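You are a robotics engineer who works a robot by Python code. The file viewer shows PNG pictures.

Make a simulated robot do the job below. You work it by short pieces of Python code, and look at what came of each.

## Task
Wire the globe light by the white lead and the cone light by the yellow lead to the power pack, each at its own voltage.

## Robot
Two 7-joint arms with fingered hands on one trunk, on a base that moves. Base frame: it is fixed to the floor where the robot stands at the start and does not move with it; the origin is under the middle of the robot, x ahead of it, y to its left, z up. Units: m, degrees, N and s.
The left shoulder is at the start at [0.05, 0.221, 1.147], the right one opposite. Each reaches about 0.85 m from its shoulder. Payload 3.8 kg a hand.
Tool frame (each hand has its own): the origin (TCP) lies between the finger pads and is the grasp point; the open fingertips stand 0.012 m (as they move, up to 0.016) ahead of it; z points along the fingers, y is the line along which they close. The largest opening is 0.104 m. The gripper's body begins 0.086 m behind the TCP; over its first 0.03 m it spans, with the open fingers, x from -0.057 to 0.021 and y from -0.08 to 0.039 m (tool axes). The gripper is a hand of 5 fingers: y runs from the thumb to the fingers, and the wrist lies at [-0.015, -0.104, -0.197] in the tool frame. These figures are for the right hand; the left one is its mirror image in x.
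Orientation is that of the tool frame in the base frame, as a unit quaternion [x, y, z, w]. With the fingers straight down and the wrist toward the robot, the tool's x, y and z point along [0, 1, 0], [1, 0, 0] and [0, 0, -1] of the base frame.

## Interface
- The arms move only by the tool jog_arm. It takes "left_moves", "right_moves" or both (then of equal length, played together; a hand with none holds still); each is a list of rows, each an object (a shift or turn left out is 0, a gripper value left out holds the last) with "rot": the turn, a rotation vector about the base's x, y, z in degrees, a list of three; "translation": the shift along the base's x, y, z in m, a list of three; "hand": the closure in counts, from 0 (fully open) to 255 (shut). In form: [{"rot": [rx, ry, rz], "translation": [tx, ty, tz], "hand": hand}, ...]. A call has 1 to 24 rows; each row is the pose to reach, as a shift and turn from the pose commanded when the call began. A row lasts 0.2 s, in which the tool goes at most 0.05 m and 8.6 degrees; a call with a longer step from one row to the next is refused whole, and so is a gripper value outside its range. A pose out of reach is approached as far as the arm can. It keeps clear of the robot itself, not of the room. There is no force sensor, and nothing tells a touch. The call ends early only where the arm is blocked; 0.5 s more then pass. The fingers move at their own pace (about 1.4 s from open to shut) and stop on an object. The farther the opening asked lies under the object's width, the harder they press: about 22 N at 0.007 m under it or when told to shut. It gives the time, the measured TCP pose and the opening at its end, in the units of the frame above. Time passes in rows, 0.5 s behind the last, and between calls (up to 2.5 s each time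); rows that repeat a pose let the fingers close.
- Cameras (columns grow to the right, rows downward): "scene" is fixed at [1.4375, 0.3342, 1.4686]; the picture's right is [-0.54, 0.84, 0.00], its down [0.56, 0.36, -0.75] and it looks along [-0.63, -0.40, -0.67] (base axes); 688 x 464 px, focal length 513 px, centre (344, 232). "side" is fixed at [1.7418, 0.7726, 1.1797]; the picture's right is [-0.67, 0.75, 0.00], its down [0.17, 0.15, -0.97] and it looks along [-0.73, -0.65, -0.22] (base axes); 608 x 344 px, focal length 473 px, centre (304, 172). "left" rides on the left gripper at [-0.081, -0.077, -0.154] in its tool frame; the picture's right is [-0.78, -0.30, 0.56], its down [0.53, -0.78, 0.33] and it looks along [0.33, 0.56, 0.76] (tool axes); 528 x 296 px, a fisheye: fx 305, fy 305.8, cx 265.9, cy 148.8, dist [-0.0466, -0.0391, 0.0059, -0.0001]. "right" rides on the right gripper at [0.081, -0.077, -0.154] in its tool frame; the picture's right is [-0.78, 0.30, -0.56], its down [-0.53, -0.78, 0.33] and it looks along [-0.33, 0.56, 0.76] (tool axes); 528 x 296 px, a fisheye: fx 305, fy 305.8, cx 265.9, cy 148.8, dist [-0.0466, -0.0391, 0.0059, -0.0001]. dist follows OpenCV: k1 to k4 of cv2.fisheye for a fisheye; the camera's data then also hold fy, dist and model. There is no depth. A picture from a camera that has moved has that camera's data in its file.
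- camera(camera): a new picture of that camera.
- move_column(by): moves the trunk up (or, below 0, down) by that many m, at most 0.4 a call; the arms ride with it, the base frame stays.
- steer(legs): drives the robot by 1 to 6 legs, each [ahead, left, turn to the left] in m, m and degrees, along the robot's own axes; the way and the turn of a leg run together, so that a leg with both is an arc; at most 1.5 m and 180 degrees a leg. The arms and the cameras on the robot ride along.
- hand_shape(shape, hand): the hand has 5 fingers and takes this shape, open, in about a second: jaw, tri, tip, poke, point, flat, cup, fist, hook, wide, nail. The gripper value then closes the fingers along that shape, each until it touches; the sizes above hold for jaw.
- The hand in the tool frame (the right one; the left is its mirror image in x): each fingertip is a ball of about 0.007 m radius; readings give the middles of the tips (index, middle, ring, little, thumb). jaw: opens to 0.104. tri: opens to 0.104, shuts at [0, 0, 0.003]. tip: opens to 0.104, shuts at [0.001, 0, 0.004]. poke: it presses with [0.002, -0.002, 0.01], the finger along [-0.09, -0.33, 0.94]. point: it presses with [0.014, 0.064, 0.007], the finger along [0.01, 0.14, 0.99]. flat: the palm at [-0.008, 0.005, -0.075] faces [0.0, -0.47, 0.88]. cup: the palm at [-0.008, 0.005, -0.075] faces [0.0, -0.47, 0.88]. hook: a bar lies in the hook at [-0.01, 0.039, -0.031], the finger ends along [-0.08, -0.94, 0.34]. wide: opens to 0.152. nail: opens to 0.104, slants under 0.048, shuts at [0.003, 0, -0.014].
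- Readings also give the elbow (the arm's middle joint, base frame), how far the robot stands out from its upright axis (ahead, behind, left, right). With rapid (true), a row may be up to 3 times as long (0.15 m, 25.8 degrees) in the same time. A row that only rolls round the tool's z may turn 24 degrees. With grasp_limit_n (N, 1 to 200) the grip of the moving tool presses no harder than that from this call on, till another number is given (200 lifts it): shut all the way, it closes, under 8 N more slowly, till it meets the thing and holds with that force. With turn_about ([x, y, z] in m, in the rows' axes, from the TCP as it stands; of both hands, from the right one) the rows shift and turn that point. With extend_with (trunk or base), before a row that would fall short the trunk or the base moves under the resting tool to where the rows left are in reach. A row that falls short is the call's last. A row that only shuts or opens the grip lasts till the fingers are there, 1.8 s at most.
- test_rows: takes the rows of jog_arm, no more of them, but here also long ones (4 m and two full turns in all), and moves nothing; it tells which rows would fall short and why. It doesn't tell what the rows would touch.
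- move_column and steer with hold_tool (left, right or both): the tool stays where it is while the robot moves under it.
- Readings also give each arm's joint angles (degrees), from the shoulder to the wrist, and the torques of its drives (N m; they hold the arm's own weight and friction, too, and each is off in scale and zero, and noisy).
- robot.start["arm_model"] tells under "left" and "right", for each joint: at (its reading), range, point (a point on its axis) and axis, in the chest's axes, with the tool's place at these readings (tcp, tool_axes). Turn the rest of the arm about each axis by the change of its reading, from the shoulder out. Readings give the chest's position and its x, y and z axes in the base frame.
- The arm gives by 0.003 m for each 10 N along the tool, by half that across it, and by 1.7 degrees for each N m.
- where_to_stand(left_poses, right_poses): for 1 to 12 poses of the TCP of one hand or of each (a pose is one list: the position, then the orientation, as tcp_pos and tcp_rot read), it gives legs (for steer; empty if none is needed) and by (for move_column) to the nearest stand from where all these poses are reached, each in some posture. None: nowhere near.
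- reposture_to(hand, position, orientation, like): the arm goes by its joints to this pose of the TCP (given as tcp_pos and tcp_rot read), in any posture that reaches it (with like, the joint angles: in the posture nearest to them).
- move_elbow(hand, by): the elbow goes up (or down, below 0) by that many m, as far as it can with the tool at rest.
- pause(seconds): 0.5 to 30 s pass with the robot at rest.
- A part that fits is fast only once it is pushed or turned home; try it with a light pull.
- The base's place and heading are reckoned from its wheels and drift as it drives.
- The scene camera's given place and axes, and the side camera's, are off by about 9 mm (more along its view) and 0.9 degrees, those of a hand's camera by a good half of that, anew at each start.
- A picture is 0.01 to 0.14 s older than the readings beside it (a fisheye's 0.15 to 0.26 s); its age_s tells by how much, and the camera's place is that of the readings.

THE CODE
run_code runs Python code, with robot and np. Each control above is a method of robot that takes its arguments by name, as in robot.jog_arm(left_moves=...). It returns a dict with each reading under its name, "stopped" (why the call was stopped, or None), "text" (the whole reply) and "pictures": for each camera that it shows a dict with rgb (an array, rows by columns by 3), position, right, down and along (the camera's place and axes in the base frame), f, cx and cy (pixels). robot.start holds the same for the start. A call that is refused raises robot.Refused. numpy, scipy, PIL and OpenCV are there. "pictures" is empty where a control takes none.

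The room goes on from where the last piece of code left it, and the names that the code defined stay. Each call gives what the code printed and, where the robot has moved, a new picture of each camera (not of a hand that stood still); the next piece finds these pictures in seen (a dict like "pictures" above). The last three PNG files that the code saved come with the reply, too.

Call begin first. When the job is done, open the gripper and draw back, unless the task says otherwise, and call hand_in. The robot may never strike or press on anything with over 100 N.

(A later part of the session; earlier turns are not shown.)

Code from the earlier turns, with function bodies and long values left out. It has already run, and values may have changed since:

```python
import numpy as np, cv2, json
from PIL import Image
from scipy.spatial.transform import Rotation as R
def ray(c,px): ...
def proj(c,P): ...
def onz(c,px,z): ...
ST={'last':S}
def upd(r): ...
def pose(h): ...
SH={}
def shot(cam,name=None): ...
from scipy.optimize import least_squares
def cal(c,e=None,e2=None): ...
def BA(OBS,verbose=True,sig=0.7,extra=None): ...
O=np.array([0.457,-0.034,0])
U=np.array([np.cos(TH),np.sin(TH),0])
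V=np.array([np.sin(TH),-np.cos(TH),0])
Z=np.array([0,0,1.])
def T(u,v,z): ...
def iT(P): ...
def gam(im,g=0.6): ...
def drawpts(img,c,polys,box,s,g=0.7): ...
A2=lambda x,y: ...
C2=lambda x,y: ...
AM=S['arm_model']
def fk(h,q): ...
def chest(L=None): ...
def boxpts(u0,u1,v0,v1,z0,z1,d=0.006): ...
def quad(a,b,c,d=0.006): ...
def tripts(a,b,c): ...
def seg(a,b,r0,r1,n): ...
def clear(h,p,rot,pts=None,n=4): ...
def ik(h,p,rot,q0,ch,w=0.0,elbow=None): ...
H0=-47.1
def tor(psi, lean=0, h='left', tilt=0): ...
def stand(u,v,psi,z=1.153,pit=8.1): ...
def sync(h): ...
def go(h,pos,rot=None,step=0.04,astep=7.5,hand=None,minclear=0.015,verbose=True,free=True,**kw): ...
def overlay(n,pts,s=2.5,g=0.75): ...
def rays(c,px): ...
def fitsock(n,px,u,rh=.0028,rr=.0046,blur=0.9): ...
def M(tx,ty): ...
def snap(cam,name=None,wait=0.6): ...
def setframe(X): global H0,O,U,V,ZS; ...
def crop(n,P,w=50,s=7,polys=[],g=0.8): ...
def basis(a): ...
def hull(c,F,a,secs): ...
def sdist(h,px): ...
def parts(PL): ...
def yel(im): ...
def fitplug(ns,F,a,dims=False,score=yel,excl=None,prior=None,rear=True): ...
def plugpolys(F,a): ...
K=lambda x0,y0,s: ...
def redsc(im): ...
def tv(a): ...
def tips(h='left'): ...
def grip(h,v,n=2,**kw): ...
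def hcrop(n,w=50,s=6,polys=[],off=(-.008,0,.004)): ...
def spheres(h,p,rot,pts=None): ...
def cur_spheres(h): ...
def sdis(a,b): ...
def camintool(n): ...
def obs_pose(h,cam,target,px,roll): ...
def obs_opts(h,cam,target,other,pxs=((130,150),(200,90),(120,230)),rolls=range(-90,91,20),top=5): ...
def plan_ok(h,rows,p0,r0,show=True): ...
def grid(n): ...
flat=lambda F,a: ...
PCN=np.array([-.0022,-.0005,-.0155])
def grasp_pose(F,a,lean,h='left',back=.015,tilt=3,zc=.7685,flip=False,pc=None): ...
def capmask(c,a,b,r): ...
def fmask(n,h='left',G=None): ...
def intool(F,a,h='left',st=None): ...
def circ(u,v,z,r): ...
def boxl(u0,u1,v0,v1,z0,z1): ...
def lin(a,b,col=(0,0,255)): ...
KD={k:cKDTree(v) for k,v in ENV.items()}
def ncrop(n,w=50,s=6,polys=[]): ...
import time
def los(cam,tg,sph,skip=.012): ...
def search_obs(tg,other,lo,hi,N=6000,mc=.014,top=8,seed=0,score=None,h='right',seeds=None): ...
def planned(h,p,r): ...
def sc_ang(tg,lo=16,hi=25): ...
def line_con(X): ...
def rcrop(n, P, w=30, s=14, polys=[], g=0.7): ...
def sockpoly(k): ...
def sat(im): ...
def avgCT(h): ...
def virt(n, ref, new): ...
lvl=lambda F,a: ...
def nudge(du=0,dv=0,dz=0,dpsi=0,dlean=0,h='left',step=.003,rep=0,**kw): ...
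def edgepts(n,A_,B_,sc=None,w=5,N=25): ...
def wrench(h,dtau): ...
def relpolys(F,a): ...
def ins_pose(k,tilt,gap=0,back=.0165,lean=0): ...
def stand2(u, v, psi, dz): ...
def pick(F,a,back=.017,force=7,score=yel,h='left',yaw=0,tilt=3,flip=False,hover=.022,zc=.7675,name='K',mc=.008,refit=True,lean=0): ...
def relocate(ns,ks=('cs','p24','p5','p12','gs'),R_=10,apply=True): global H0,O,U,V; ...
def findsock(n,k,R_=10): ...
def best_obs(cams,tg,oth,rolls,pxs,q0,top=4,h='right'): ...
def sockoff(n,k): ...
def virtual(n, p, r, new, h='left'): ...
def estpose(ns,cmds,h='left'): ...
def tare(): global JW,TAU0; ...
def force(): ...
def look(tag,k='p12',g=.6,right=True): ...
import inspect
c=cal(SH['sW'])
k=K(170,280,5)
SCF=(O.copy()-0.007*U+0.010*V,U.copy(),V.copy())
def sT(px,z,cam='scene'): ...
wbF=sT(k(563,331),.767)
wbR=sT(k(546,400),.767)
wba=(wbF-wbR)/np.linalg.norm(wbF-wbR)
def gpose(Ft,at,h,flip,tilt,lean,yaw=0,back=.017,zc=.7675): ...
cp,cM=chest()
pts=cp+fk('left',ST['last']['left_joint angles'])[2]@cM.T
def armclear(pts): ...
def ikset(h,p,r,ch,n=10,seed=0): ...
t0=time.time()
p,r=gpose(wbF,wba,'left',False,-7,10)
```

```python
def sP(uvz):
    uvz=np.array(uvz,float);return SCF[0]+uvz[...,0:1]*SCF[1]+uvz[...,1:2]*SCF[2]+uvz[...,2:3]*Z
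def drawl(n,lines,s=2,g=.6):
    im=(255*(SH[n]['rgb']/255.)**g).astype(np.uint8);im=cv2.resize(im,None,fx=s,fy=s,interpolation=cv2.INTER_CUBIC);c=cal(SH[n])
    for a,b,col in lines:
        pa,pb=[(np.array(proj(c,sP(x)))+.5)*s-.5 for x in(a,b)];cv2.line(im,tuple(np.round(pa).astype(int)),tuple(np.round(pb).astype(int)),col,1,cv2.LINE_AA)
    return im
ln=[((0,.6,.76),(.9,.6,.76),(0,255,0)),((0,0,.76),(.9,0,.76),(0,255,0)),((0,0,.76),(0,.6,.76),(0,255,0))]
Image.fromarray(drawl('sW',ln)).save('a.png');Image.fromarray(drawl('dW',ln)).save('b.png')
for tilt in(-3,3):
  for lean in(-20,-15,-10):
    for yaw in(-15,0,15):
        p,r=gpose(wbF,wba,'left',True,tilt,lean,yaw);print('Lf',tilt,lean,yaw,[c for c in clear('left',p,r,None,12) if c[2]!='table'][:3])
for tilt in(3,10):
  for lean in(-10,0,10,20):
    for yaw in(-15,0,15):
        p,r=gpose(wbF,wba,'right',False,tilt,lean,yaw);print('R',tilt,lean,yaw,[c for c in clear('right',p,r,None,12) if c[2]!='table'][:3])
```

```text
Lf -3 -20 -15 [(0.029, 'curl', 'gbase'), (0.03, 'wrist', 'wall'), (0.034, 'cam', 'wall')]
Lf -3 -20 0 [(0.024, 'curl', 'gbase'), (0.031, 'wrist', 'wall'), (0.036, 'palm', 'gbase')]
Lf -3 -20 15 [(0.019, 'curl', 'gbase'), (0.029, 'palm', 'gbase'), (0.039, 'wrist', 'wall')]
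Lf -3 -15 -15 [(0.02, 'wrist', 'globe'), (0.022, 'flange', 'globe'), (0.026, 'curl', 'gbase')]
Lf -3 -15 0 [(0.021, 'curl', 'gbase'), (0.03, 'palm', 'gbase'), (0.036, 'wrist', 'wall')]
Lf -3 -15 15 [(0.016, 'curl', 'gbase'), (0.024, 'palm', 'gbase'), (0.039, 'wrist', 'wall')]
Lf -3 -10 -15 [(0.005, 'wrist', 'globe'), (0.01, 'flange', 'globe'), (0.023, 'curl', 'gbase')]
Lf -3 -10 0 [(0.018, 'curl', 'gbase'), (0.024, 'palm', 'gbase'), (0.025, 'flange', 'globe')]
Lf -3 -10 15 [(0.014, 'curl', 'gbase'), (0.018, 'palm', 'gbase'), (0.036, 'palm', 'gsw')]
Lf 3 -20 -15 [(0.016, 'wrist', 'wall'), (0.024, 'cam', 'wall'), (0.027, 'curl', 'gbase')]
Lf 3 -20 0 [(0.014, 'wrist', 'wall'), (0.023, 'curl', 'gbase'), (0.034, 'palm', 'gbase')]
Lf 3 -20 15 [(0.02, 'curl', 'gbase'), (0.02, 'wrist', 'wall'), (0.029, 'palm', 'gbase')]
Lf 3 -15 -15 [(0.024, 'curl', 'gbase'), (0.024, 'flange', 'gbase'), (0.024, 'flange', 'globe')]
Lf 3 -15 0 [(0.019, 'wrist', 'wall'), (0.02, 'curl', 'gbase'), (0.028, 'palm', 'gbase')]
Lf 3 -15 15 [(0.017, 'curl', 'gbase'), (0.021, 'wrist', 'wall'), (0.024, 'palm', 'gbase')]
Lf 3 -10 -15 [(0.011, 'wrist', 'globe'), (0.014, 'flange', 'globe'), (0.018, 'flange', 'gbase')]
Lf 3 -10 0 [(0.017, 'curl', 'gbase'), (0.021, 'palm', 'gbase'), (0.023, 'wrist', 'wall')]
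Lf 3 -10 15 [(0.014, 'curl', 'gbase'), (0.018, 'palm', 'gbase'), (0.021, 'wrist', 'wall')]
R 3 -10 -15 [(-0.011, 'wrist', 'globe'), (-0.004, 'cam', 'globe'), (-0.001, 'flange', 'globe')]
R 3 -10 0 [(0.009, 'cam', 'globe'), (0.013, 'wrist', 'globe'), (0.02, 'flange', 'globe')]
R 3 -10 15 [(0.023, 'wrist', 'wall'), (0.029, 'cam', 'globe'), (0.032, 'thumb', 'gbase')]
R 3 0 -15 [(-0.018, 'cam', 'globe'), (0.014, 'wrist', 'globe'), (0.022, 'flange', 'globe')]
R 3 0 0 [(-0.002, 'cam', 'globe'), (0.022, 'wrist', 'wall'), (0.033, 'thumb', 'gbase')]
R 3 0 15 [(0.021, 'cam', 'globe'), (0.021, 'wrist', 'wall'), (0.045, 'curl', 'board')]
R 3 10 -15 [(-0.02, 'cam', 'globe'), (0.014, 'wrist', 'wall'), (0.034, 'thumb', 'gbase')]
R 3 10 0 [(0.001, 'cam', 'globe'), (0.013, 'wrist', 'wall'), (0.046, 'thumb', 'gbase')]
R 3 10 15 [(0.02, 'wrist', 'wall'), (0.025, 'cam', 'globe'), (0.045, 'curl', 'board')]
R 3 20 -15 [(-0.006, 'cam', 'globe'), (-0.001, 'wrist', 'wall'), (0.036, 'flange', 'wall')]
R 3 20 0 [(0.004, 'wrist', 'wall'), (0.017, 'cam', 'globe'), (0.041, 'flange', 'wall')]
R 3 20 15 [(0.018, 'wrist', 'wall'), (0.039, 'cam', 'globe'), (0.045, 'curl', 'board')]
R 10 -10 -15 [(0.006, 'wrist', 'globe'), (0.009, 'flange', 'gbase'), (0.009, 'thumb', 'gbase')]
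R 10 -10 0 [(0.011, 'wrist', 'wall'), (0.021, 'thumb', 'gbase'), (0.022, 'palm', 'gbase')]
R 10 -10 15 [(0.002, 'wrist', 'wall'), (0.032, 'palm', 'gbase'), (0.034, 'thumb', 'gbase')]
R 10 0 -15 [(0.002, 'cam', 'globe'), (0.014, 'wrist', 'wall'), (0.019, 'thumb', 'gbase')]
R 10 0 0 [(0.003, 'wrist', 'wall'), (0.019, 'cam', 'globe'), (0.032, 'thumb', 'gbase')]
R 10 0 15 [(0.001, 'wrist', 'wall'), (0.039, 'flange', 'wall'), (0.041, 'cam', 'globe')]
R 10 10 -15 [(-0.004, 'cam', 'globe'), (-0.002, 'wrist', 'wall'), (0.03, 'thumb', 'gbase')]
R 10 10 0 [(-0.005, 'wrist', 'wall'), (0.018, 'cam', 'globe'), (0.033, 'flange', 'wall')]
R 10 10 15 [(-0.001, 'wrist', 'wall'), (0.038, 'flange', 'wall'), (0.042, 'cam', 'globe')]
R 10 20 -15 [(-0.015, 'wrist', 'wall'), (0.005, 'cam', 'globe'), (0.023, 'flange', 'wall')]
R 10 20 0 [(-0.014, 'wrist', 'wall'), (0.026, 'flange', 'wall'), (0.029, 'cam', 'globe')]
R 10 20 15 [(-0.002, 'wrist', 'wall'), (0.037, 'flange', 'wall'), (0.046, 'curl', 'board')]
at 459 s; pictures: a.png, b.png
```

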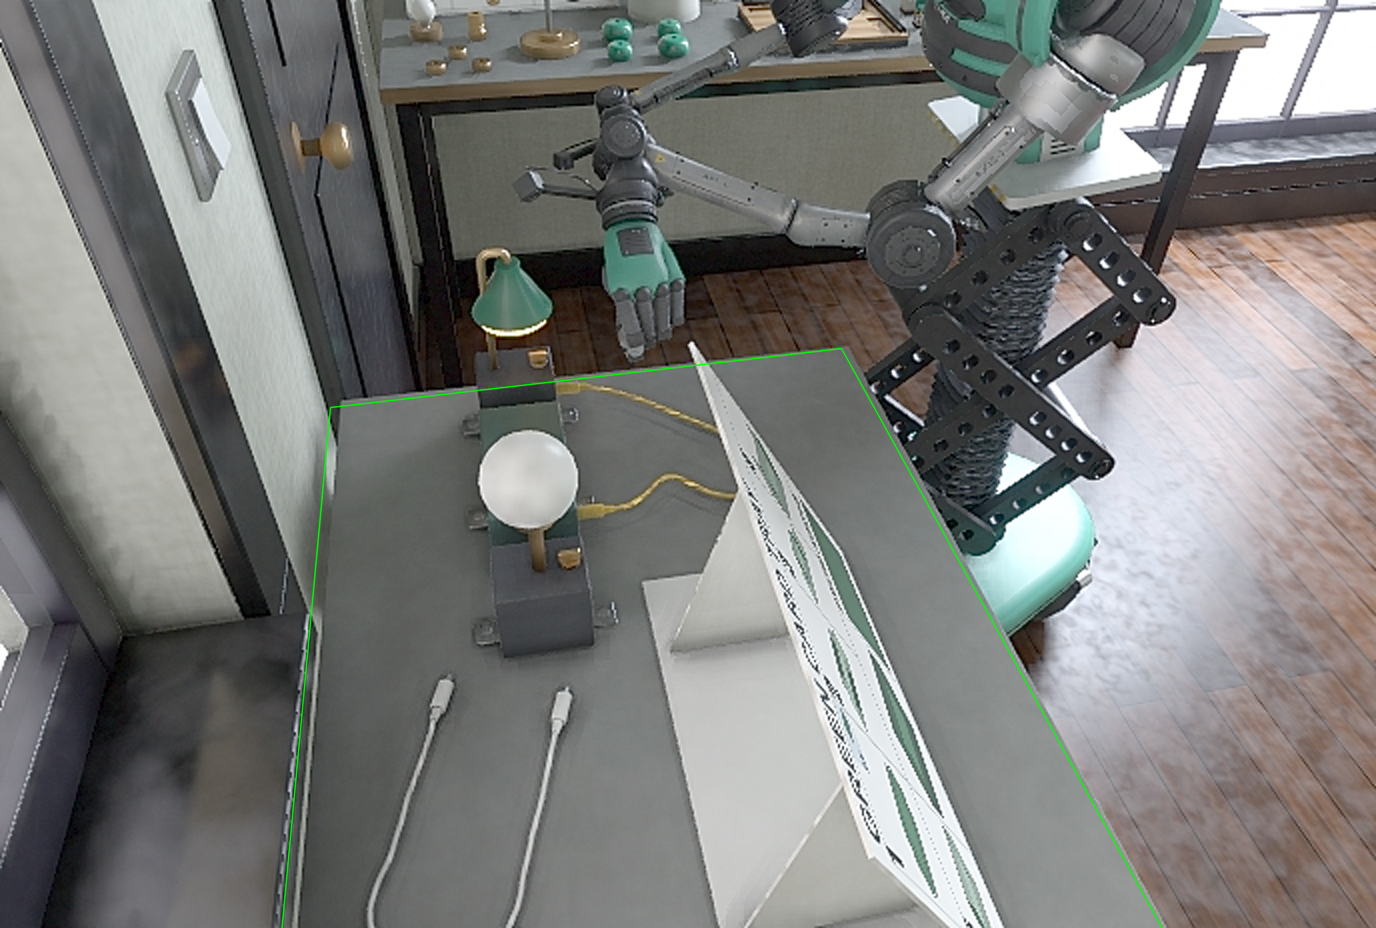

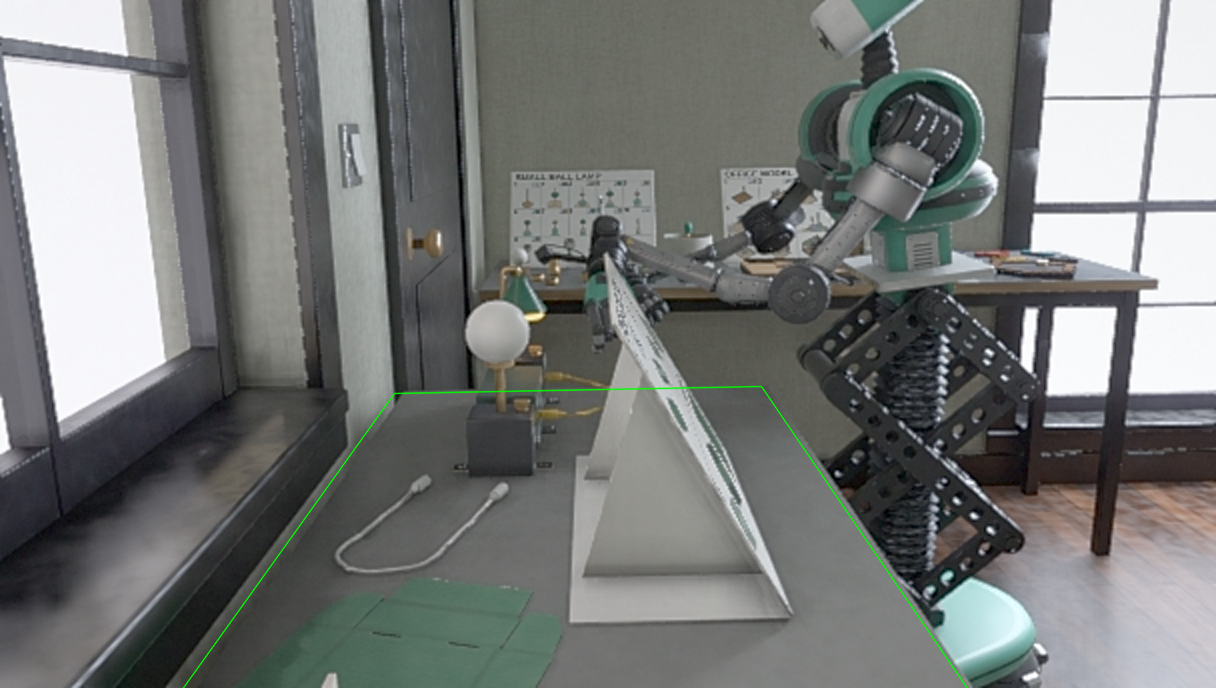

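```python
from scipy.spatial import cKDTree
w_=[(u,.605,z) for u in np.arange(-.5,.44,.01) for z in np.arange(.76,1.7,.02)]+[(u,.585,z) for u in np.arange(.34,.45,.01) for z in np.arange(.86,1.7,.02)]+[(u,v,.87) for u in np.arange(.35,1.3,.01) for v in np.arange(.575,.75,.01)]+[(u,.72,z) for u in np.arange(.44,1.3,.02) for z in np.arange(.86,1.7,.02)]+[(u,.575,z) for u in np.arange(.35,1.3,.01) for z in np.arange(.76,.87,.01)]+[(u,.585,z) for u in np.arange(.1,.3,.01) for z in np.arange(1.05,1.2,.01)]
KD['wall']=cKDTree(np.array(w_))
def ike(h,p,rot,q0,ch,ez=0.02):
    cp,cM=ch;pc=cM.T@(p-cp);Mc=cM.T@rot.as_matrix();rg=np.array(AM[h]['range']);mid=rg.mean(1);half=(rg[:,1]-rg[:,0])/2
    def f(q):
        a,M,pts=fk(h,q)
        return np.r_[(a-pc)*1000,R.from_matrix(M@Mc.T).as_rotvec()*300,((q-mid)/half)**5*1.0,(pts[3][2]-.3)*ez*100]
    s=least_squares(f,np.clip(q0,rg[:,0]+3,rg[:,1]-3),bounds=(rg[:,0]+2,rg[:,1]-2),max_nfev=50)
    q=s.x;return q,np.linalg.norm(s.fun[:6]),cp+fk(h,q)[2]@cM.T,float(np.minimum(q-rg[:,0],rg[:,1]-q).min())
t0=time.time();g=np.random.default_rng(1)
for h,G_,psis in(('left',gpose(wbF,wba,'left',True,2,-12,0),(-60,-90,-120)),('right',gpose(wbF,wba,'right',False,5,5,12),(60,90,120))):
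  print(h,iT(G_[0]),iT(G_[0]+G_[1].apply([.015*(1 if h=='left' else -1),-.104,-.197])))
  for psi in psis:
    for u in(.25,.42,.6):
        ch=stand2(u,-.22,psi,.15);res=[]
        for i in range(5):
            q0=np.array([g.uniform(0,60),g.uniform(50,100),g.uniform(-110,0),g.uniform(20,80),g.uniform(-140,140),g.uniform(-100,100),g.uniform(-140,140)])
            q,e,pts,m=ike(h,*G_,q0,ch)
            if e<1:res.append((round(m),round(armclear(pts),3),np.round(q).tolist(),np.round(iT(pts[3]),2).tolist()))
        print(psi,u,sorted(res)[-1:] )
print(time.time()-t0)
```

```text
left [0.4558 0.3876 0.7528] [0.4457 0.5009 0.945 ]
-60 0.25 []
-60 0.42 []
-60 0.6 []
-90 0.25 []
-90 0.42 [(26, 0.035, [-11.0, 69.0, -77.0, 28.0, -6.0, 82.0, -23.0], [0.43, 0.26, 1.17])]
-90 0.6 []
-120 0.25 []
-120 0.42 []
-120 0.6 []
right [0.4616 0.3885 0.752 ] [0.48   0.5119 0.9371]
60 0.25 []
60 0.42 []
60 0.6 []
90 0.25 []
90 0.42 []
90 0.6 []
120 0.25 []
120 0.42 []
120 0.6 []
9.967597007751465
at 459 s; pictures: none, as the robot has not moved
```

```python
t0=time.time();g=np.random.default_rng(1)
opts={'Lflip':('left',gpose(wbF,wba,'left',True,-3,-12,5),-90,[-11,69,-77,28,-6,82,-23]),
'Rstd':('right',gpose(wbF,wba,'right',False,0,0,18),90,[-11,69,-77,28,-6,82,-23]),
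'Lstd':('left',gpose(wbF,wba,'left',False,-10,12,-15),-90,[19,102,-105,97,140,27,22])}
for nm,(h,G_,ps,qs) in opts.items():
  print(nm,iT(G_[0]+G_[1].apply([.015*(1 if h=='left' else -1),-.104,-.197])),[c for c in clear(h,*G_,None,12) if c[2]!='table'][:3])
  for psi in (ps,ps*.85):
    for u in((.35,.42,.5) if nm!='Lstd' else (.45,.55,.65)):
      for dz in(.05,.12):
        ch=stand2(u,-.19,psi,dz);res=[]
        for i in range(3):
            q0=np.array(qs,float)+(i>0)*g.normal(0,[20,15,20,15,70,40,80])
            q,e,pts,m=ike(h,*G_,q0,ch)
            if e<1:res.append((round(m),round(armclear(pts),3),np.round(q).tolist(),np.round(iT(pts[3]),2).tolist()))
        print(' ',psi,u,dz,sorted(res)[-1:] )
print(time.time()-t0)
```

```text
Lflip [0.4608 0.4867 0.9537] [(0.018, 'curl', 'gbase'), (0.025, 'palm', 'gbase'), (0.035, 'flange', 'globe')]
  -90 0.35 0.05 [(47, 0.036, [-18.0, 96.0, -96.0, 71.0, 28.0, 68.0, -48.0], [0.32, 0.32, 1.2])]
  -90 0.35 0.12 [(44, 0.041, [-22.0, 84.0, -88.0, 58.0, 22.0, 66.0, -40.0], [0.36, 0.32, 1.22])]
  -90 0.42 0.05 [(46, 0.045, [-11.0, 101.0, -91.0, 77.0, 18.0, 63.0, -36.0], [0.38, 0.32, 1.23])]
  -90 0.42 0.12 [(51, 0.05, [-15.0, 88.0, -84.0, 63.0, 12.0, 62.0, -29.0], [0.41, 0.32, 1.23])]
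  -90 0.5 0.05 [(43, 0.053, [-9.0, 104.0, -79.0, 79.0, 8.0, 61.0, -22.0], [0.45, 0.32, 1.24])]
  -90 0.5 0.12 [(54, 0.055, [-8.0, 89.0, -77.0, 64.0, -1.0, 61.0, -14.0], [0.48, 0.32, 1.24])]
  -76.5 0.35 0.05 [(44, 0.051, [-10.0, 103.0, -77.0, 76.0, -2.0, 62.0, -26.0], [0.42, 0.32, 1.23])]
  -76.5 0.35 0.12 [(52, 0.053, [-6.0, 88.0, -76.0, 62.0, -13.0, 63.0, -19.0], [0.45, 0.31, 1.23])]
  -76.5 0.42 0.05 [(44, 0.055, [-7.0, 103.0, -67.0, 79.0, -12.0, 61.0, -13.0], [0.48, 0.32, 1.24])]
  -76.5 0.42 0.12 [(52, 0.057, [8.0, 87.0, -78.0, 64.0, -23.0, 63.0, -7.0], [0.51, 0.31, 1.23])]
  -76.5 0.5 0.05 [(47, 0.058, [-13.0, 100.0, -49.0, 78.0, -22.0, 63.0, 2.0], [0.56, 0.32, 1.22])]
  -76.5 0.5 0.12 [(49, 0.058, [30.0, 82.0, -89.0, 62.0, -32.0, 66.0, 5.0], [0.57, 0.31, 1.21])]
Rstd [0.4777 0.4938 0.949 ] [(0.017, 'cam', 'globe'), (0.044, 'curl', 'board'), (0.044, 'idx', 'board')]
  90 0.35 0.05 [(47, 0.059, [-3.0, 100.0, -67.0, 73.0, -9.0, 65.0, 15.0], [0.4, 0.32, 1.22])]
  90 0.35 0.12 [(48, 0.055, [15.0, 83.0, -84.0, 56.0, -18.0, 67.0, 19.0], [0.39, 0.32, 1.21])]
  90 0.42 0.05 [(45, 0.064, [-10.0, 102.0, -75.0, 76.0, 3.0, 63.0, 1.0], [0.47, 0.32, 1.23])]
  90 0.42 0.12 [(51, 0.064, [-4.0, 87.0, -77.0, 60.0, -8.0, 64.0, 8.0], [0.44, 0.32, 1.23])]
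  90 0.5 0.05 [(46, 0.064, [-10.0, 101.0, -89.0, 75.0, 12.0, 64.0, -14.0], [0.54, 0.32, 1.22])]
  90 0.5 0.12 [(51, 0.064, [-13.0, 87.0, -81.0, 60.0, 5.0, 64.0, -6.0], [0.51, 0.32, 1.23])]
  76.5 0.35 0.05 [(41, 0.033, [46.0, 87.0, -86.0, 69.0, -44.0, 74.0, 38.0], [0.3, 0.32, 1.17])]
  76.5 0.35 0.12 [(42, 0.04, [46.0, 70.0, -98.0, 49.0, -36.0, 73.0, 29.0], [0.34, 0.31, 1.18])]
  76.5 0.42 0.05 [(48, 0.051, [-18.0, 97.0, -39.0, 75.0, -28.0, 67.0, 24.0], [0.36, 0.32, 1.21])]
  76.5 0.42 0.12 [(45, 0.049, [35.0, 79.0, -92.0, 57.0, -34.0, 70.0, 24.0], [0.36, 0.31, 1.2])]
  76.5 0.5 0.05 [(45, 0.064, [-16.0, 102.0, -57.0, 76.0, -14.0, 64.0, 8.0], [0.44, 0.32, 1.23])]
  76.5 0.5 0.12 [(48, 0.06, [16.0, 84.0, -84.0, 60.0, -28.0, 67.0, 14.0], [0.42, 0.31, 1.22])]
Lstd [0.5473 0.3627 0.9563] [(0.038, 'idx', 'gbase'), (0.041, 'palm', 'gbase'), (0.051, 'thumb', 'board')]
  -90 0.45 0.05 [(41, 0.049, [-7.0, 106.0, -103.0, 103.0, 106.0, 51.0, 46.0], [0.41, 0.32, 1.25])]
  -90 0.45 0.12 [(50, 0.051, [-16.0, 94.0, -92.0, 93.0, 111.0, 46.0, 42.0], [0.44, 0.32, 1.26])]
  -90 0.55 0.05 [(35, 0.048, [-5.0, 112.0, -89.0, 108.0, 114.0, 35.0, 39.0], [0.5, 0.31, 1.28])]
  -90 0.55 0.12 [(44, 0.051, [7.0, 98.0, -97.0, 96.0, 120.0, 30.0, 29.0], [0.54, 0.32, 1.28])]
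  -90 0.65 0.05 [(30, 0.048, [-4.0, 112.0, -73.0, 107.0, 134.0, 22.0, 22.0], [0.59, 0.31, 1.28])]
  -90 0.65 0.12 [(23, 0.051, [-29.0, 98.0, -49.0, 94.0, 141.0, 21.0, 13.0], [0.61, 0.32, 1.28])]
  -76.5 0.45 0.05 [(35, 0.048, [-5.0, 112.0, -83.0, 107.0, 104.0, 32.0, 36.0], [0.51, 0.31, 1.28])]
  -76.5 0.45 0.12 [(49, 0.049, [8.0, 98.0, -93.0, 95.0, 108.0, 25.0, 28.0], [0.56, 0.31, 1.28])]
  -76.5 0.55 0.05 [(35, 0.048, [-7.0, 112.0, -66.0, 109.0, 129.0, 19.0, 16.0], [0.6, 0.31, 1.28])]
  -76.5 0.55 0.12 [(26, 0.05, [-30.0, 97.0, -43.0, 96.0, 138.0, 17.0, 2.0], [0.63, 0.32, 1.27])]
  -76.5 0.65 0.05 [(39, 0.048, [22.0, 100.0, -71.0, 105.0, 28.0, -17.0, 108.0], [0.73, 0.32, 1.23])]
  -76.5 0.65 0.12 []
15.810441970825195
at 459 s; pictures: none, as the robot has not moved
```

```python
def fkb(h,q,ch=None):
    cp,cM=ch or chest();a,M_,pts=fk(h,np.array(q,float));return cp+cM@a,R.from_matrix(cM@M_),cp+pts@cM.T
def repost(h,q=None,p=None,r=None,like=None):
    if q is not None:p,r,_=fkb(h,q);like=q
    res=upd(robot.reposture_to(hand=h,position=list(map(float,p)),orientation=list(map(float,r.as_quat())),like=list(map(float,like))));sync(h)
    print(h,iT(pose(h)[0]),np.round(res[h+'_joint angles']),res.get('stopped'));return res
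go('left',T(.05,.17,.98),tor(60,0,'left',10),step=.03,astep=6,minclear=.02)
print(iT(fkb('right',[25,35,-20,130,25,-85,35])[0]))
repost('right',[25,35,-20,130,25,-85,35])
r=upd(robot.move_column(by=0.08));sync('left');sync('right')
print(r['text'])
```

```text
left uvz [0.0479 0.1685 0.9799] err [-2.1 -1.5 -0.1] deg 0.42 gap 0.0209 J [  23.  -13.  -16.  130.  -63. -115.   33.]
[-0.3363  0.2212  0.9273]
right [-0.3358  0.2207  0.9283] [ 26.  39. -22. 130.  27. -83.  38.] None
clock: 466.7
left_tcp_pos: [0.6118, -0.1213, 1.059]
left_tcp_rot: [0.617, 0.782, 0.069, 0.056]
left_finger_gap: 0.0209
left_shape: nail
left_fingertips: [[-0.002, 0.017, -0.0142], [0.0093, -0.0039, -0.0471], [0.0253, -0.0066, -0.0567], [0.0354, -0.0078, -0.0623], [-0.0015, -0.0178, -0.0151]]
left_joint angles: [21.7, -11.0, -14.2, 125.2, -59.5, -115.0, 36.1]
left_joint torques: [10.42, -3.84, -0.8, 5.0, -0.65, 0.46, -0.1]
left_elbow: [0.3641, 0.0412, 0.9791]
right_tcp_pos: [0.3651, -0.4217, 1.0053]
right_tcp_rot: [0.911, 0.403, 0.074, 0.05]
right_finger_gap: 0.0002
right_shape: fist
right_fingertips: [[0.0049, -0.0049, -0.0586], [-0.0103, -0.0074, -0.0579], [-0.0254, -0.0094, -0.0636], [-0.0371, -0.0103, -0.0672], [0.019, 0.018, -0.0188]]
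right_joint angles: [22.9, 33.1, -20.8, 125.2, 24.7, -83.2, 33.0]
right_joint torques: [15.91, 4.09, 6.08, 3.69, -0.25, 0.56, 0.01]
right_elbow: [-0.0346, -0.3073, 1.0122]
trunk travel left (down, up): [-0.314, 0.142]
robot x, y, heading: [0.1494, 0.0413, -48.1]
stands out: [0.52, 0.349, 0.341, 0.446]
chest position: [0.1412, 0.0534, 1.2427]
chest axes: [[0.6665, -0.7435, -0.055], [0.7446, 0.6675, 0.0], [0.0367, -0.041, 0.9985]]
at 467 s; pictures: scene, right, left, side
```

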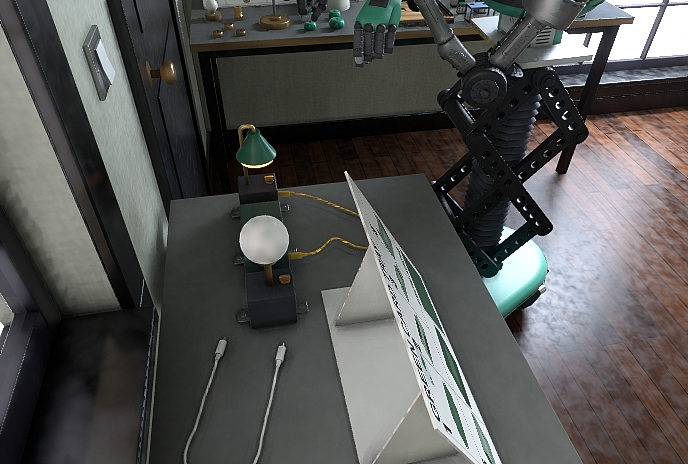

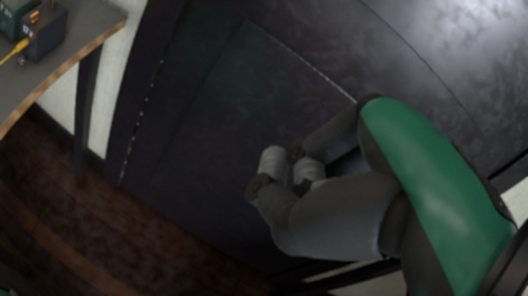

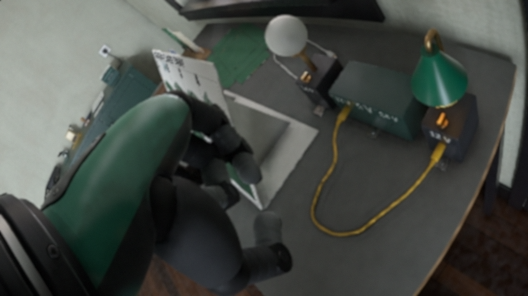

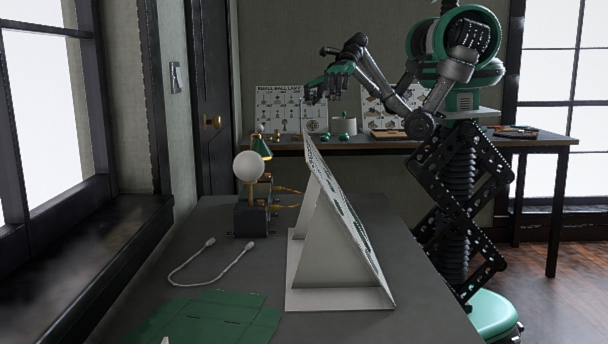

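```python
def where():
    x,y,hd=ST['last']['robot x, y, heading'];p=iT(np.array([x,y,0.]));return p[0],p[1],(hd-H0+180)%360-180
def drive(u,v,psi=None,**kw):
    u0,v0,ps=where();x,y,hd=ST['last']['robot x, y, heading'];d=T(u,v,0)[:2]-np.array([x,y]);c_,s_=np.cos(np.radians(hd)),np.sin(np.radians(hd))
    legs=[]
    if np.linalg.norm(d)>.004:legs.append([float(c_*d[0]+s_*d[1]),float(-s_*d[0]+c_*d[1]),0])
    if psi is not None and abs(psi-ps)>.5:legs.append([0,0,float(psi-ps)])
    r=upd(robot.steer(legs=legs,**kw));sync('left');sync('right');print(legs,where(),r.get('stopped'),[l for l in r['text'].split('\n') if ':' not in l[:32]]);return r
snap('left','Y0')
print(where())
drive(-.176,-.53)
drive(.45,-.53,-88)
snap('left','Y1');snap('right','Y2')
```

```text
(np.float64(-0.1771388576228385), np.float64(-0.26338506625807107), np.float64(-1.1860971512252831))
[[-0.2665813818378548, -0.004380268064641424, 0]] (np.float64(-0.17696590002431908), np.float64(-0.5355666602090013), np.float64(-1.2860971512252775)) None []
[[-0.008506831788737013, 0.6269329001672389, 0], [0, 0, -86.71390284877472]] (np.float64(0.4327904870950606), np.float64(-0.5240341684088248), np.float64(-87.68609715122528)) None []
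at 478 s; pictures: scene, right, left, side
```

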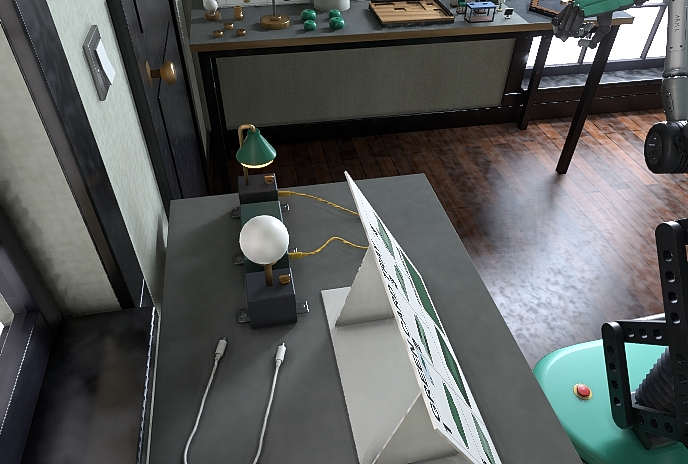

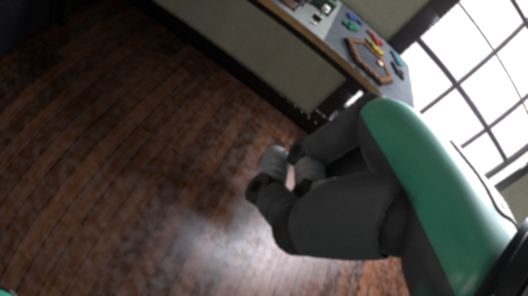

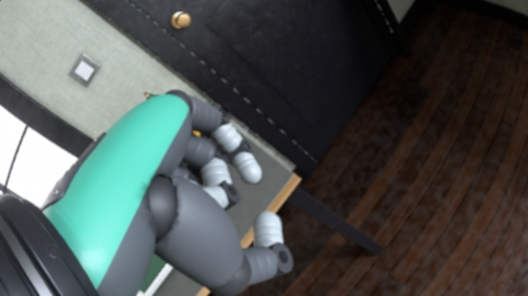

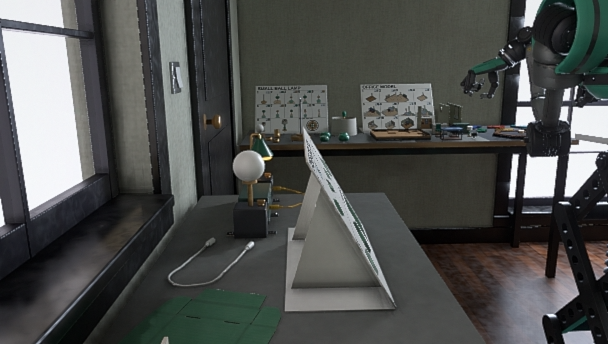

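```python
cp,cM=chest();print(iT(cp))
u0,v0,ps0=where()
def chat(u,v,dz=0):return cp+(u-u0)*U+(v-v0)*V+dz*Z,cM
GP=gpose(wbF,wba,'left',True,2,-12,0)
print([c for c in clear('left',*GP,None,12) if c[2]!='table'][:4])
way=[('grasp',GP[0],GP[1]),('h1',GP[0]+.1*Z,GP[1]),('h2',T(.47,.35,1.0),GP[1]),('h3',T(.47,.34,1.12),GP[1]),('h4',T(.47,.34,1.25),GP[1]),('c1',T(.30,.33,1.15),tor(162,-12,'left',2)),('c2',T(.22,.2,1.12),tor(150,-5,'left',2)),('c3',T(.2,.05,1.1),tor(150,-5,'left',2)),('p1',T(.1,.12,.9),tor(170,-5,'left',2)),('p2',T(.12,.2,.755),tor(180,-5,'left',2))]
for (u,v) in((.44,-.19),):
  q=np.array([-9,95,-80,70,5,62,-22.])
  for nm,p,r in way:
    q,e,pts,m=ike('left',p,r,q,chat(u,v),.02 if nm[0] in 'g' or nm=='h1' else .003)
    print(nm,round(e,1),round(m),np.round(q),np.round(iT(pts[3]),2),round(armclear(pts),3),[c for c in clear('left',p,r,None,12) if c[2]!='table'][:1])
```

```text
[ 0.449  -0.523   1.2429]
[(0.018, 'curl', 'gbase'), (0.025, 'palm', 'gbase'), (0.029, 'wrist', 'wall'), (0.033, 'flange', 'gbase')]
grasp 0.0 48 [ -9.  93. -78.  65.  -3.  67. -22.] [0.44 0.33 1.22] 0.047 [(0.018, 'curl', 'gbase')]
h1 0.0 36 [ -7. 111. -84.  82.   1.  69. -25.] [0.42 0.32 1.32] 0.049 [(0.013, 'palm', 'globe')]
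h2 0.0 9 [-10. 138. -91. 103.   6.  76. -34.] [0.39 0.25 1.43] 0.088 [(0.037, 'curl', 'board')]
h3 9.6 2 [ -64.  145. -102.  102.   38.  109.  -77.] [0.23 0.23 1.33] 0.092 [(0.078, 'wrist', 'wall')]
h4 52.5 2 [ -53.  145. -119.   96.   27.  113.  -85.] [0.26 0.23 1.38] 0.108 [(0.078, 'wrist', 'wall')]
c1 0.0 12 [ 48. 134. -60. 100. -28. 103.  38.] [0.56 0.25 1.38] 0.115 [(0.095, 'wrist', 'wall')]
c2 0.0 23 [ 32. 124. -36. 117. -28.  92.  57.] [0.49 0.28 1.38] 0.235 [(0.159, 'idx', 'board')]
c3 0.0 12 [ 14. 112.  -8. 132. -31.  74.  82.] [0.43 0.31 1.35] 0.21 [(0.235, 'cam', 'board')]
p1 0.0 38 [ 20.  77. -33. 106. -67.  70.  88.] [0.39 0.32 1.17] 0.078 [(0.135, 'cam', 'board')]
p2 0.0 57 [ 18.  72. -49.  83. -59.  58.  66.] [0.39 0.31 1.14] 0.028 [(0.008, 'wrist', 'cone')]
at 478 s; pictures: none, as the robot has not moved
```

```python
CH_LO=chest()
r=upd(robot.move_column(by=0.135));sync('left');sync('right');CH_HI=chest();print(iT(CH_HI[0]),CH_HI[1].round(3),r['trunk travel left (down, up)'])
def chat(u,v,C):return C[0]+(u-u0)*U+(v-v0)*V,C[1]
way=[('grasp',GP[0],GP[1],0),('h1',T(.48,.385,.85),GP[1],0),('h2',T(.49,.38,.985),GP[1],1),('h3',T(.49,.36,1.10),tor(175,-8,'left',2),1),('h4',T(.48,.34,1.2),tor(215,-5,'left',2),1),('h5',T(.46,.33,1.3),tor(240,-5,'left',12),1),
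('c1',T(.30,.33,1.2),tor(240,-5,'left',2),1),('c2',T(.22,.2,1.15),tor(260,-5,'left',2),1),('c3',T(.2,.05,1.1),tor(260,-5,'left',2),1),('p1',T(.1,.12,.9),tor(260,-5,'left',2),1),('p2',T(.14,.22,.755),tor(260,-5,'left',2),0)]
Q={}
for (u,v) in((.42,-.19),):
  q=np.array([-9,95,-80,70,5,62,-22.])
  for nm,p,r,hi in way:
    q,e,pts,m=ike('left',p,r,q,chat(u,v,CH_HI if hi else CH_LO),.02 if nm in('grasp','h1','h2') else .001);Q[nm]=q
    print(nm,round(e,1),round(m),np.round(q),np.round(iT(pts[3]),2),round(armclear(pts),3),[c for c in clear('left',p,r,None,12) if c[2]!='table'][:1])
```

```text
[ 0.4651 -0.5241  1.3785] [[-0.7    0.714 -0.   ]
 [-0.714 -0.7   -0.   ]
 [-0.     0.     1.   ]] [-0.449, 0.007]
grasp 0.0 48 [-11.  92. -81.  65.  -1.  67. -26.] [0.42 0.33 1.22] 0.045 [(0.018, 'curl', 'gbase')]
h1 0.0 37 [ -6. 110. -92.  81.   4.  69. -32.] [0.41 0.32 1.31] 0.056 [(0.037, 'palm', 'globe')]
h2 0.0 37 [ -7. 110. -92.  82.   2.  68. -31.] [0.43 0.32 1.45] 0.065 [(0.045, 'wrist', 'wall')]
h3 0.0 17 [-17. 130. -94.  98.  16.  75. -30.] [0.39 0.28 1.54] 0.09 [(0.07, 'wrist', 'wall')]
h4 0.0 7 [ -33.  140. -106.  107.   44.   96.  -19.] [0.33 0.25 1.56] 0.152 [(0.133, 'wrist', 'wall')]
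h5 12.1 2 [ -26.  145. -119.  107.   51.  113.    0.] [0.35 0.22 1.59] 0.198 [(0.178, 'wrist', 'wall')]
c1 16.3 2 [110. 145. -90. 119. -68.  85. 122.] [0.64 0.21 1.3 ] 0.155 [(0.146, 'wrist', 'wall')]
c2 40.9 2 [ 41. 142. -75. 142. -47.  15. 138.] [0.56 0.23 1.54] 0.276 [(0.165, 'thumb', 'board')]
c3 104.0 2 [-22. 126. -15. 142.  23. -24.  94.] [0.34 0.28 1.52] 0.238 [(0.243, 'curl', 'board')]
p1 0.0 26 [-16.  70. -30. 118.   7. -36.  54.] [0.44 0.3  1.26] 0.113 [(0.135, 'wrist', 'board')]
p2 0.0 30 [-18.  93. -41. 114. -32. -21. 108.] [0.4  0.33 1.23] 0.0 [(0.03, 'wrist', 'board')]
at 481 s; pictures: scene, right, left, side
```

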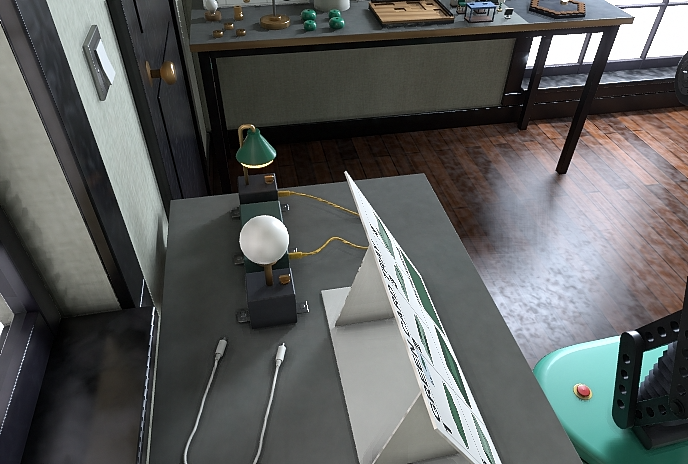

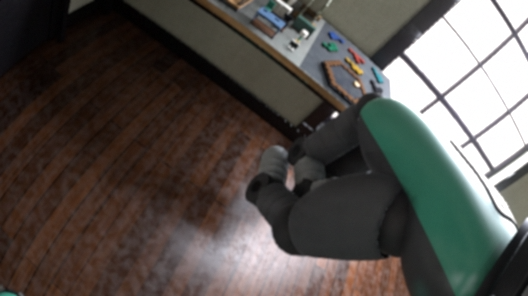

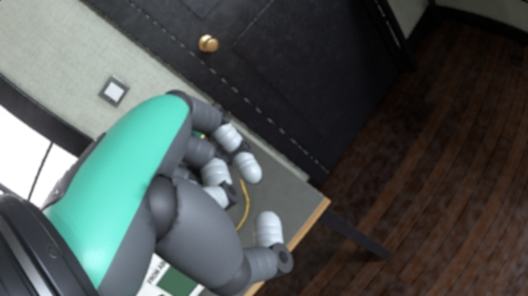

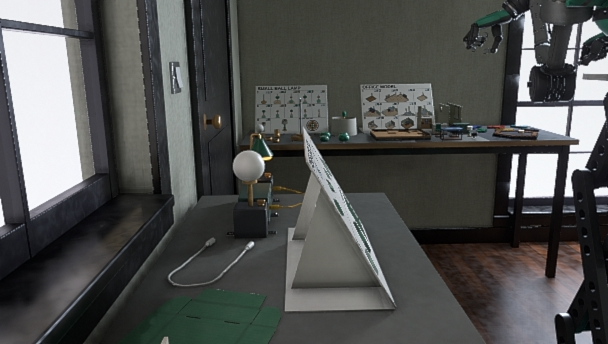

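```python
way=[('h2',T(.49,.38,.985),GP[1],1),('h3',T(.49,.36,1.10),tor(170,-8,'left',2),1),('h4',T(.46,.34,1.16),tor(175,-5,'left',10),1),
('c0',T(.38,.33,1.16),tor(175,-5,'left',10),1),('c1',T(.28,.33,1.16),tor(180,-5,'left',10),1),('c2',T(.2,.25,1.15),tor(180,-5,'left',10),1),('c3',T(.17,.1,1.1),tor(180,-5,'left',10),1),('c4',T(.12,.03,1.0),tor(190,-5,'left',10),1),('p1',T(.08,.1,.9),tor(210,-5,'left',2),1),('p2',T(.12,.2,.755),tor(220,-5,'left',2),0),('p2',T(.12,.2,.755),tor(240,-5,'left',2),0)]
for (u,v) in((.42,-.19),):
  q=Q['h2']
  for nm,p,r,hi in way:
    q,e,pts,m=ike('left',p,r,q,chat(u,v,CH_HI if hi else CH_LO),.02 if nm in('grasp','h1','h2') else .0005);Q[nm]=q
    print(nm,round(e,1),round(m),np.round(q),np.round(iT(pts[3]),2),round(armclear(pts),3),[c for c in clear('left',p,r,None,12) if c[2]!='table'][:1])
p,r,pts=fkb('left',Q['h3']);print(iT(p),iT(pts[3]),iT(pose('left')[0]))
```

```text
h2 0.0 37 [ -7. 110. -92.  82.   2.  68. -31.] [0.43 0.32 1.45] 0.065 [(0.045, 'wrist', 'wall')]
h3 0.0 16 [-16. 131. -93.  98.  11.  74. -31.] [0.39 0.28 1.54] 0.086 [(0.067, 'wrist', 'wall')]
h4 0.0 9 [ -6. 138. -90.  99.   2.  86. -14.] [0.41 0.25 1.57] 0.074 [(0.054, 'wrist', 'wall')]
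c0 0.0 12 [ 25. 135. -82. 101. -18.  87.  19.] [0.51 0.26 1.55] 0.083 [(0.064, 'wrist', 'wall')]
c1 0.0 23 [ 33. 124. -72.  96. -21.  86.  41.] [0.5  0.29 1.5 ] 0.097 [(0.078, 'wrist', 'wall')]
c2 0.0 31 [ 37. 116. -63. 106. -26.  76.  59.] [0.49 0.3  1.47] 0.183 [(0.163, 'wrist', 'wall')]
c3 0.0 19 [ 29. 106. -56. 125. -37.  52.  77.] [0.45 0.32 1.43] 0.196 [(0.204, 'cam', 'board')]
c4 0.0 25 [ 31.  83. -65. 119. -63.  35. 100.] [0.39 0.32 1.33] 0.195 [(0.185, 'cam', 'board')]
p1 0.0 41 [ 37.  75. -80. 103. -75.  21. 117.] [0.37 0.31 1.3 ] 0.146 [(0.159, 'cam', 'board')]
p2 0.0 43 [ 10.  87. -58. 101. -33.  16.  78.] [0.4  0.32 1.2 ] 0.033 [(0.058, 'cam', 'board')]
p2 0.0 36 [  1.  89. -53. 108. -27.  -3.  87.] [0.4  0.33 1.21] 0.017 [(0.065, 'wrist', 'board')]
[0.5028 0.026  1.1   ] [ 0.4008 -0.0589  1.5403] [ 0.0173 -0.2704  1.193 ]
at 481 s; pictures: none, as the robot has not moved
```

```python
repost('left',Q['h3'])
print(iT(np.array(ST['last']['left_elbow'])),ST['last']['chest position'],ST['last']['stands out'])
drive(.42,-.30)
snap('left','W0')
```

```text
left [0.5032 0.0258 1.0998] [-14. 131. -93.  98.  10.  73. -30.] None
[ 0.4063 -0.0604  1.5435] [0.4408, 0.6694, 1.3789] [0.52, 0.337, 0.719, 0.43]
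[[0.022215028620841848, 0.22329665845716948, 0]] (np.float64(0.4279493567154124), np.float64(-0.29839167804708633), np.float64(-87.58609715122529)) None []
at 489 s; pictures: scene, right, left, side
```

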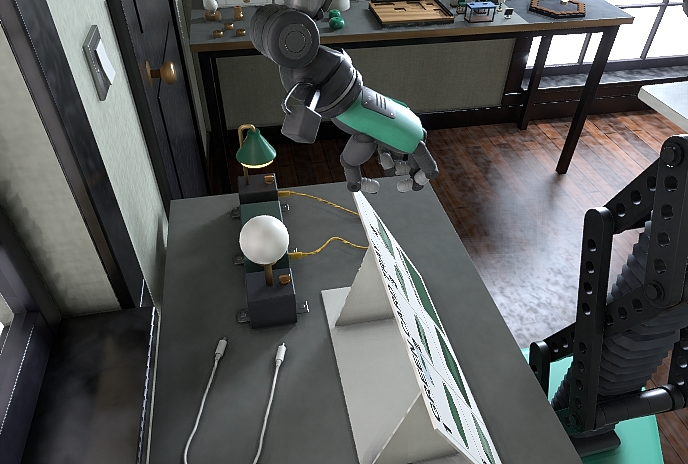

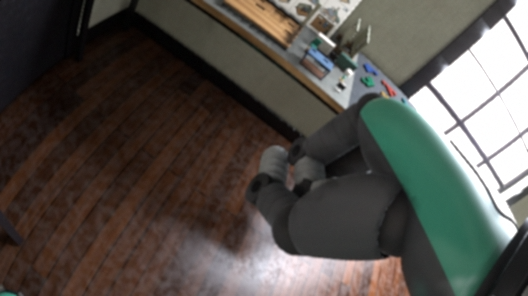

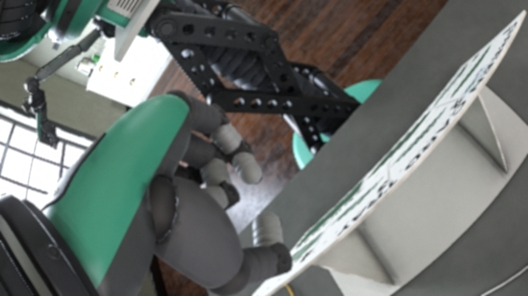

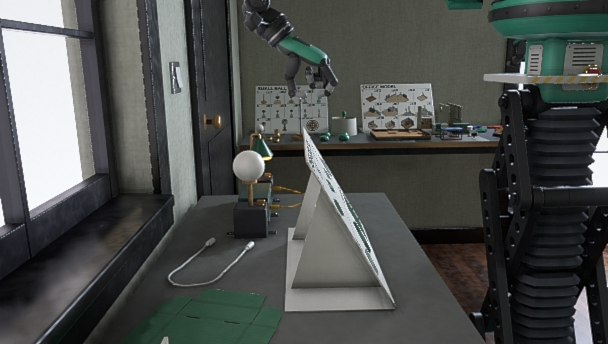

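```python
shot('scene','s1');shot('side','d1')
tp=tips('left')[1];print(tp)
def marks(n,P,box,s=6,g=.7,col=(0,255,0)):
    c=cal(SH[n]);x0,y0,x1,y1=box;im=(255*(SH[n]['rgb'][y0:y1,x0:x1]/255.)**g).astype(np.uint8);im=cv2.resize(im,None,fx=s,fy=s,interpolation=cv2.INTER_CUBIC)
    for x in P:
        q=(np.array(proj(c,sP(x)))-[x0,y0]+.5)*s-.5;cv2.circle(im,tuple(np.round(q).astype(int)),3,col,1,cv2.LINE_AA)
    return im
a_=marks('s1',tp,(330,140,450,220));b_=marks('d1',tp,(250,50,370,130))
Image.fromarray(np.hstack([a_,b_])).save('a.png')
c=cal(SH['d1'])
for px in[(480,175),(486,290),(470,320),(484,78)]:
    o,d=ray(c,px);o=o-SCF[0];o=np.array([o@SCF[1],o@SCF[2],o[2]]);d=np.array([d@SCF[1],d@SCF[2],d[2]])
    print(px,[np.round(o+d*(u-o[0])/d[0],3) for u in(.35,.45,.6)])
c=cal(SH['W0']);pts_=[(.331,.267,1.03),(.747,.267,1.03),(.747,.115,.762),(.331,.306,.763),(.747,.306,.763)]+[(u,0,.76) for u in np.arange(0,1.2,.1)]
im=cv2.resize(SH['W0']['rgb'],None,fx=3,fy=3,interpolation=cv2.INTER_CUBIC)
for x in pts_:cv2.circle(im,tuple(np.round((np.array(proj(c,T(*x)))+.5)*3-.5).astype(int)),4,(255,0,0),1)
Image.fromarray(im).save('b.png')
```

```text
[[0.498  0.2328 1.1135]
 [0.4913 0.267  1.1132]]
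(480, 175) [array([ 0.35 , -0.183,  0.9  ]), array([ 0.45 , -0.142,  0.924]), array([ 0.6  , -0.081,  0.961])]
(486, 290) [array([ 0.35 , -0.221,  0.585]), array([ 0.45 , -0.177,  0.637]), array([ 0.6  , -0.111,  0.715])]
(470, 320) [array([ 0.35 , -0.184,  0.498]), array([ 0.45 , -0.144,  0.558]), array([ 0.6  , -0.082,  0.648])]
(484, 78) [array([ 0.35 , -0.176,  1.138]), array([ 0.45 , -0.135,  1.141]), array([ 0.6  , -0.075,  1.147])]
at 489 s; pictures: a.png, b.png
```

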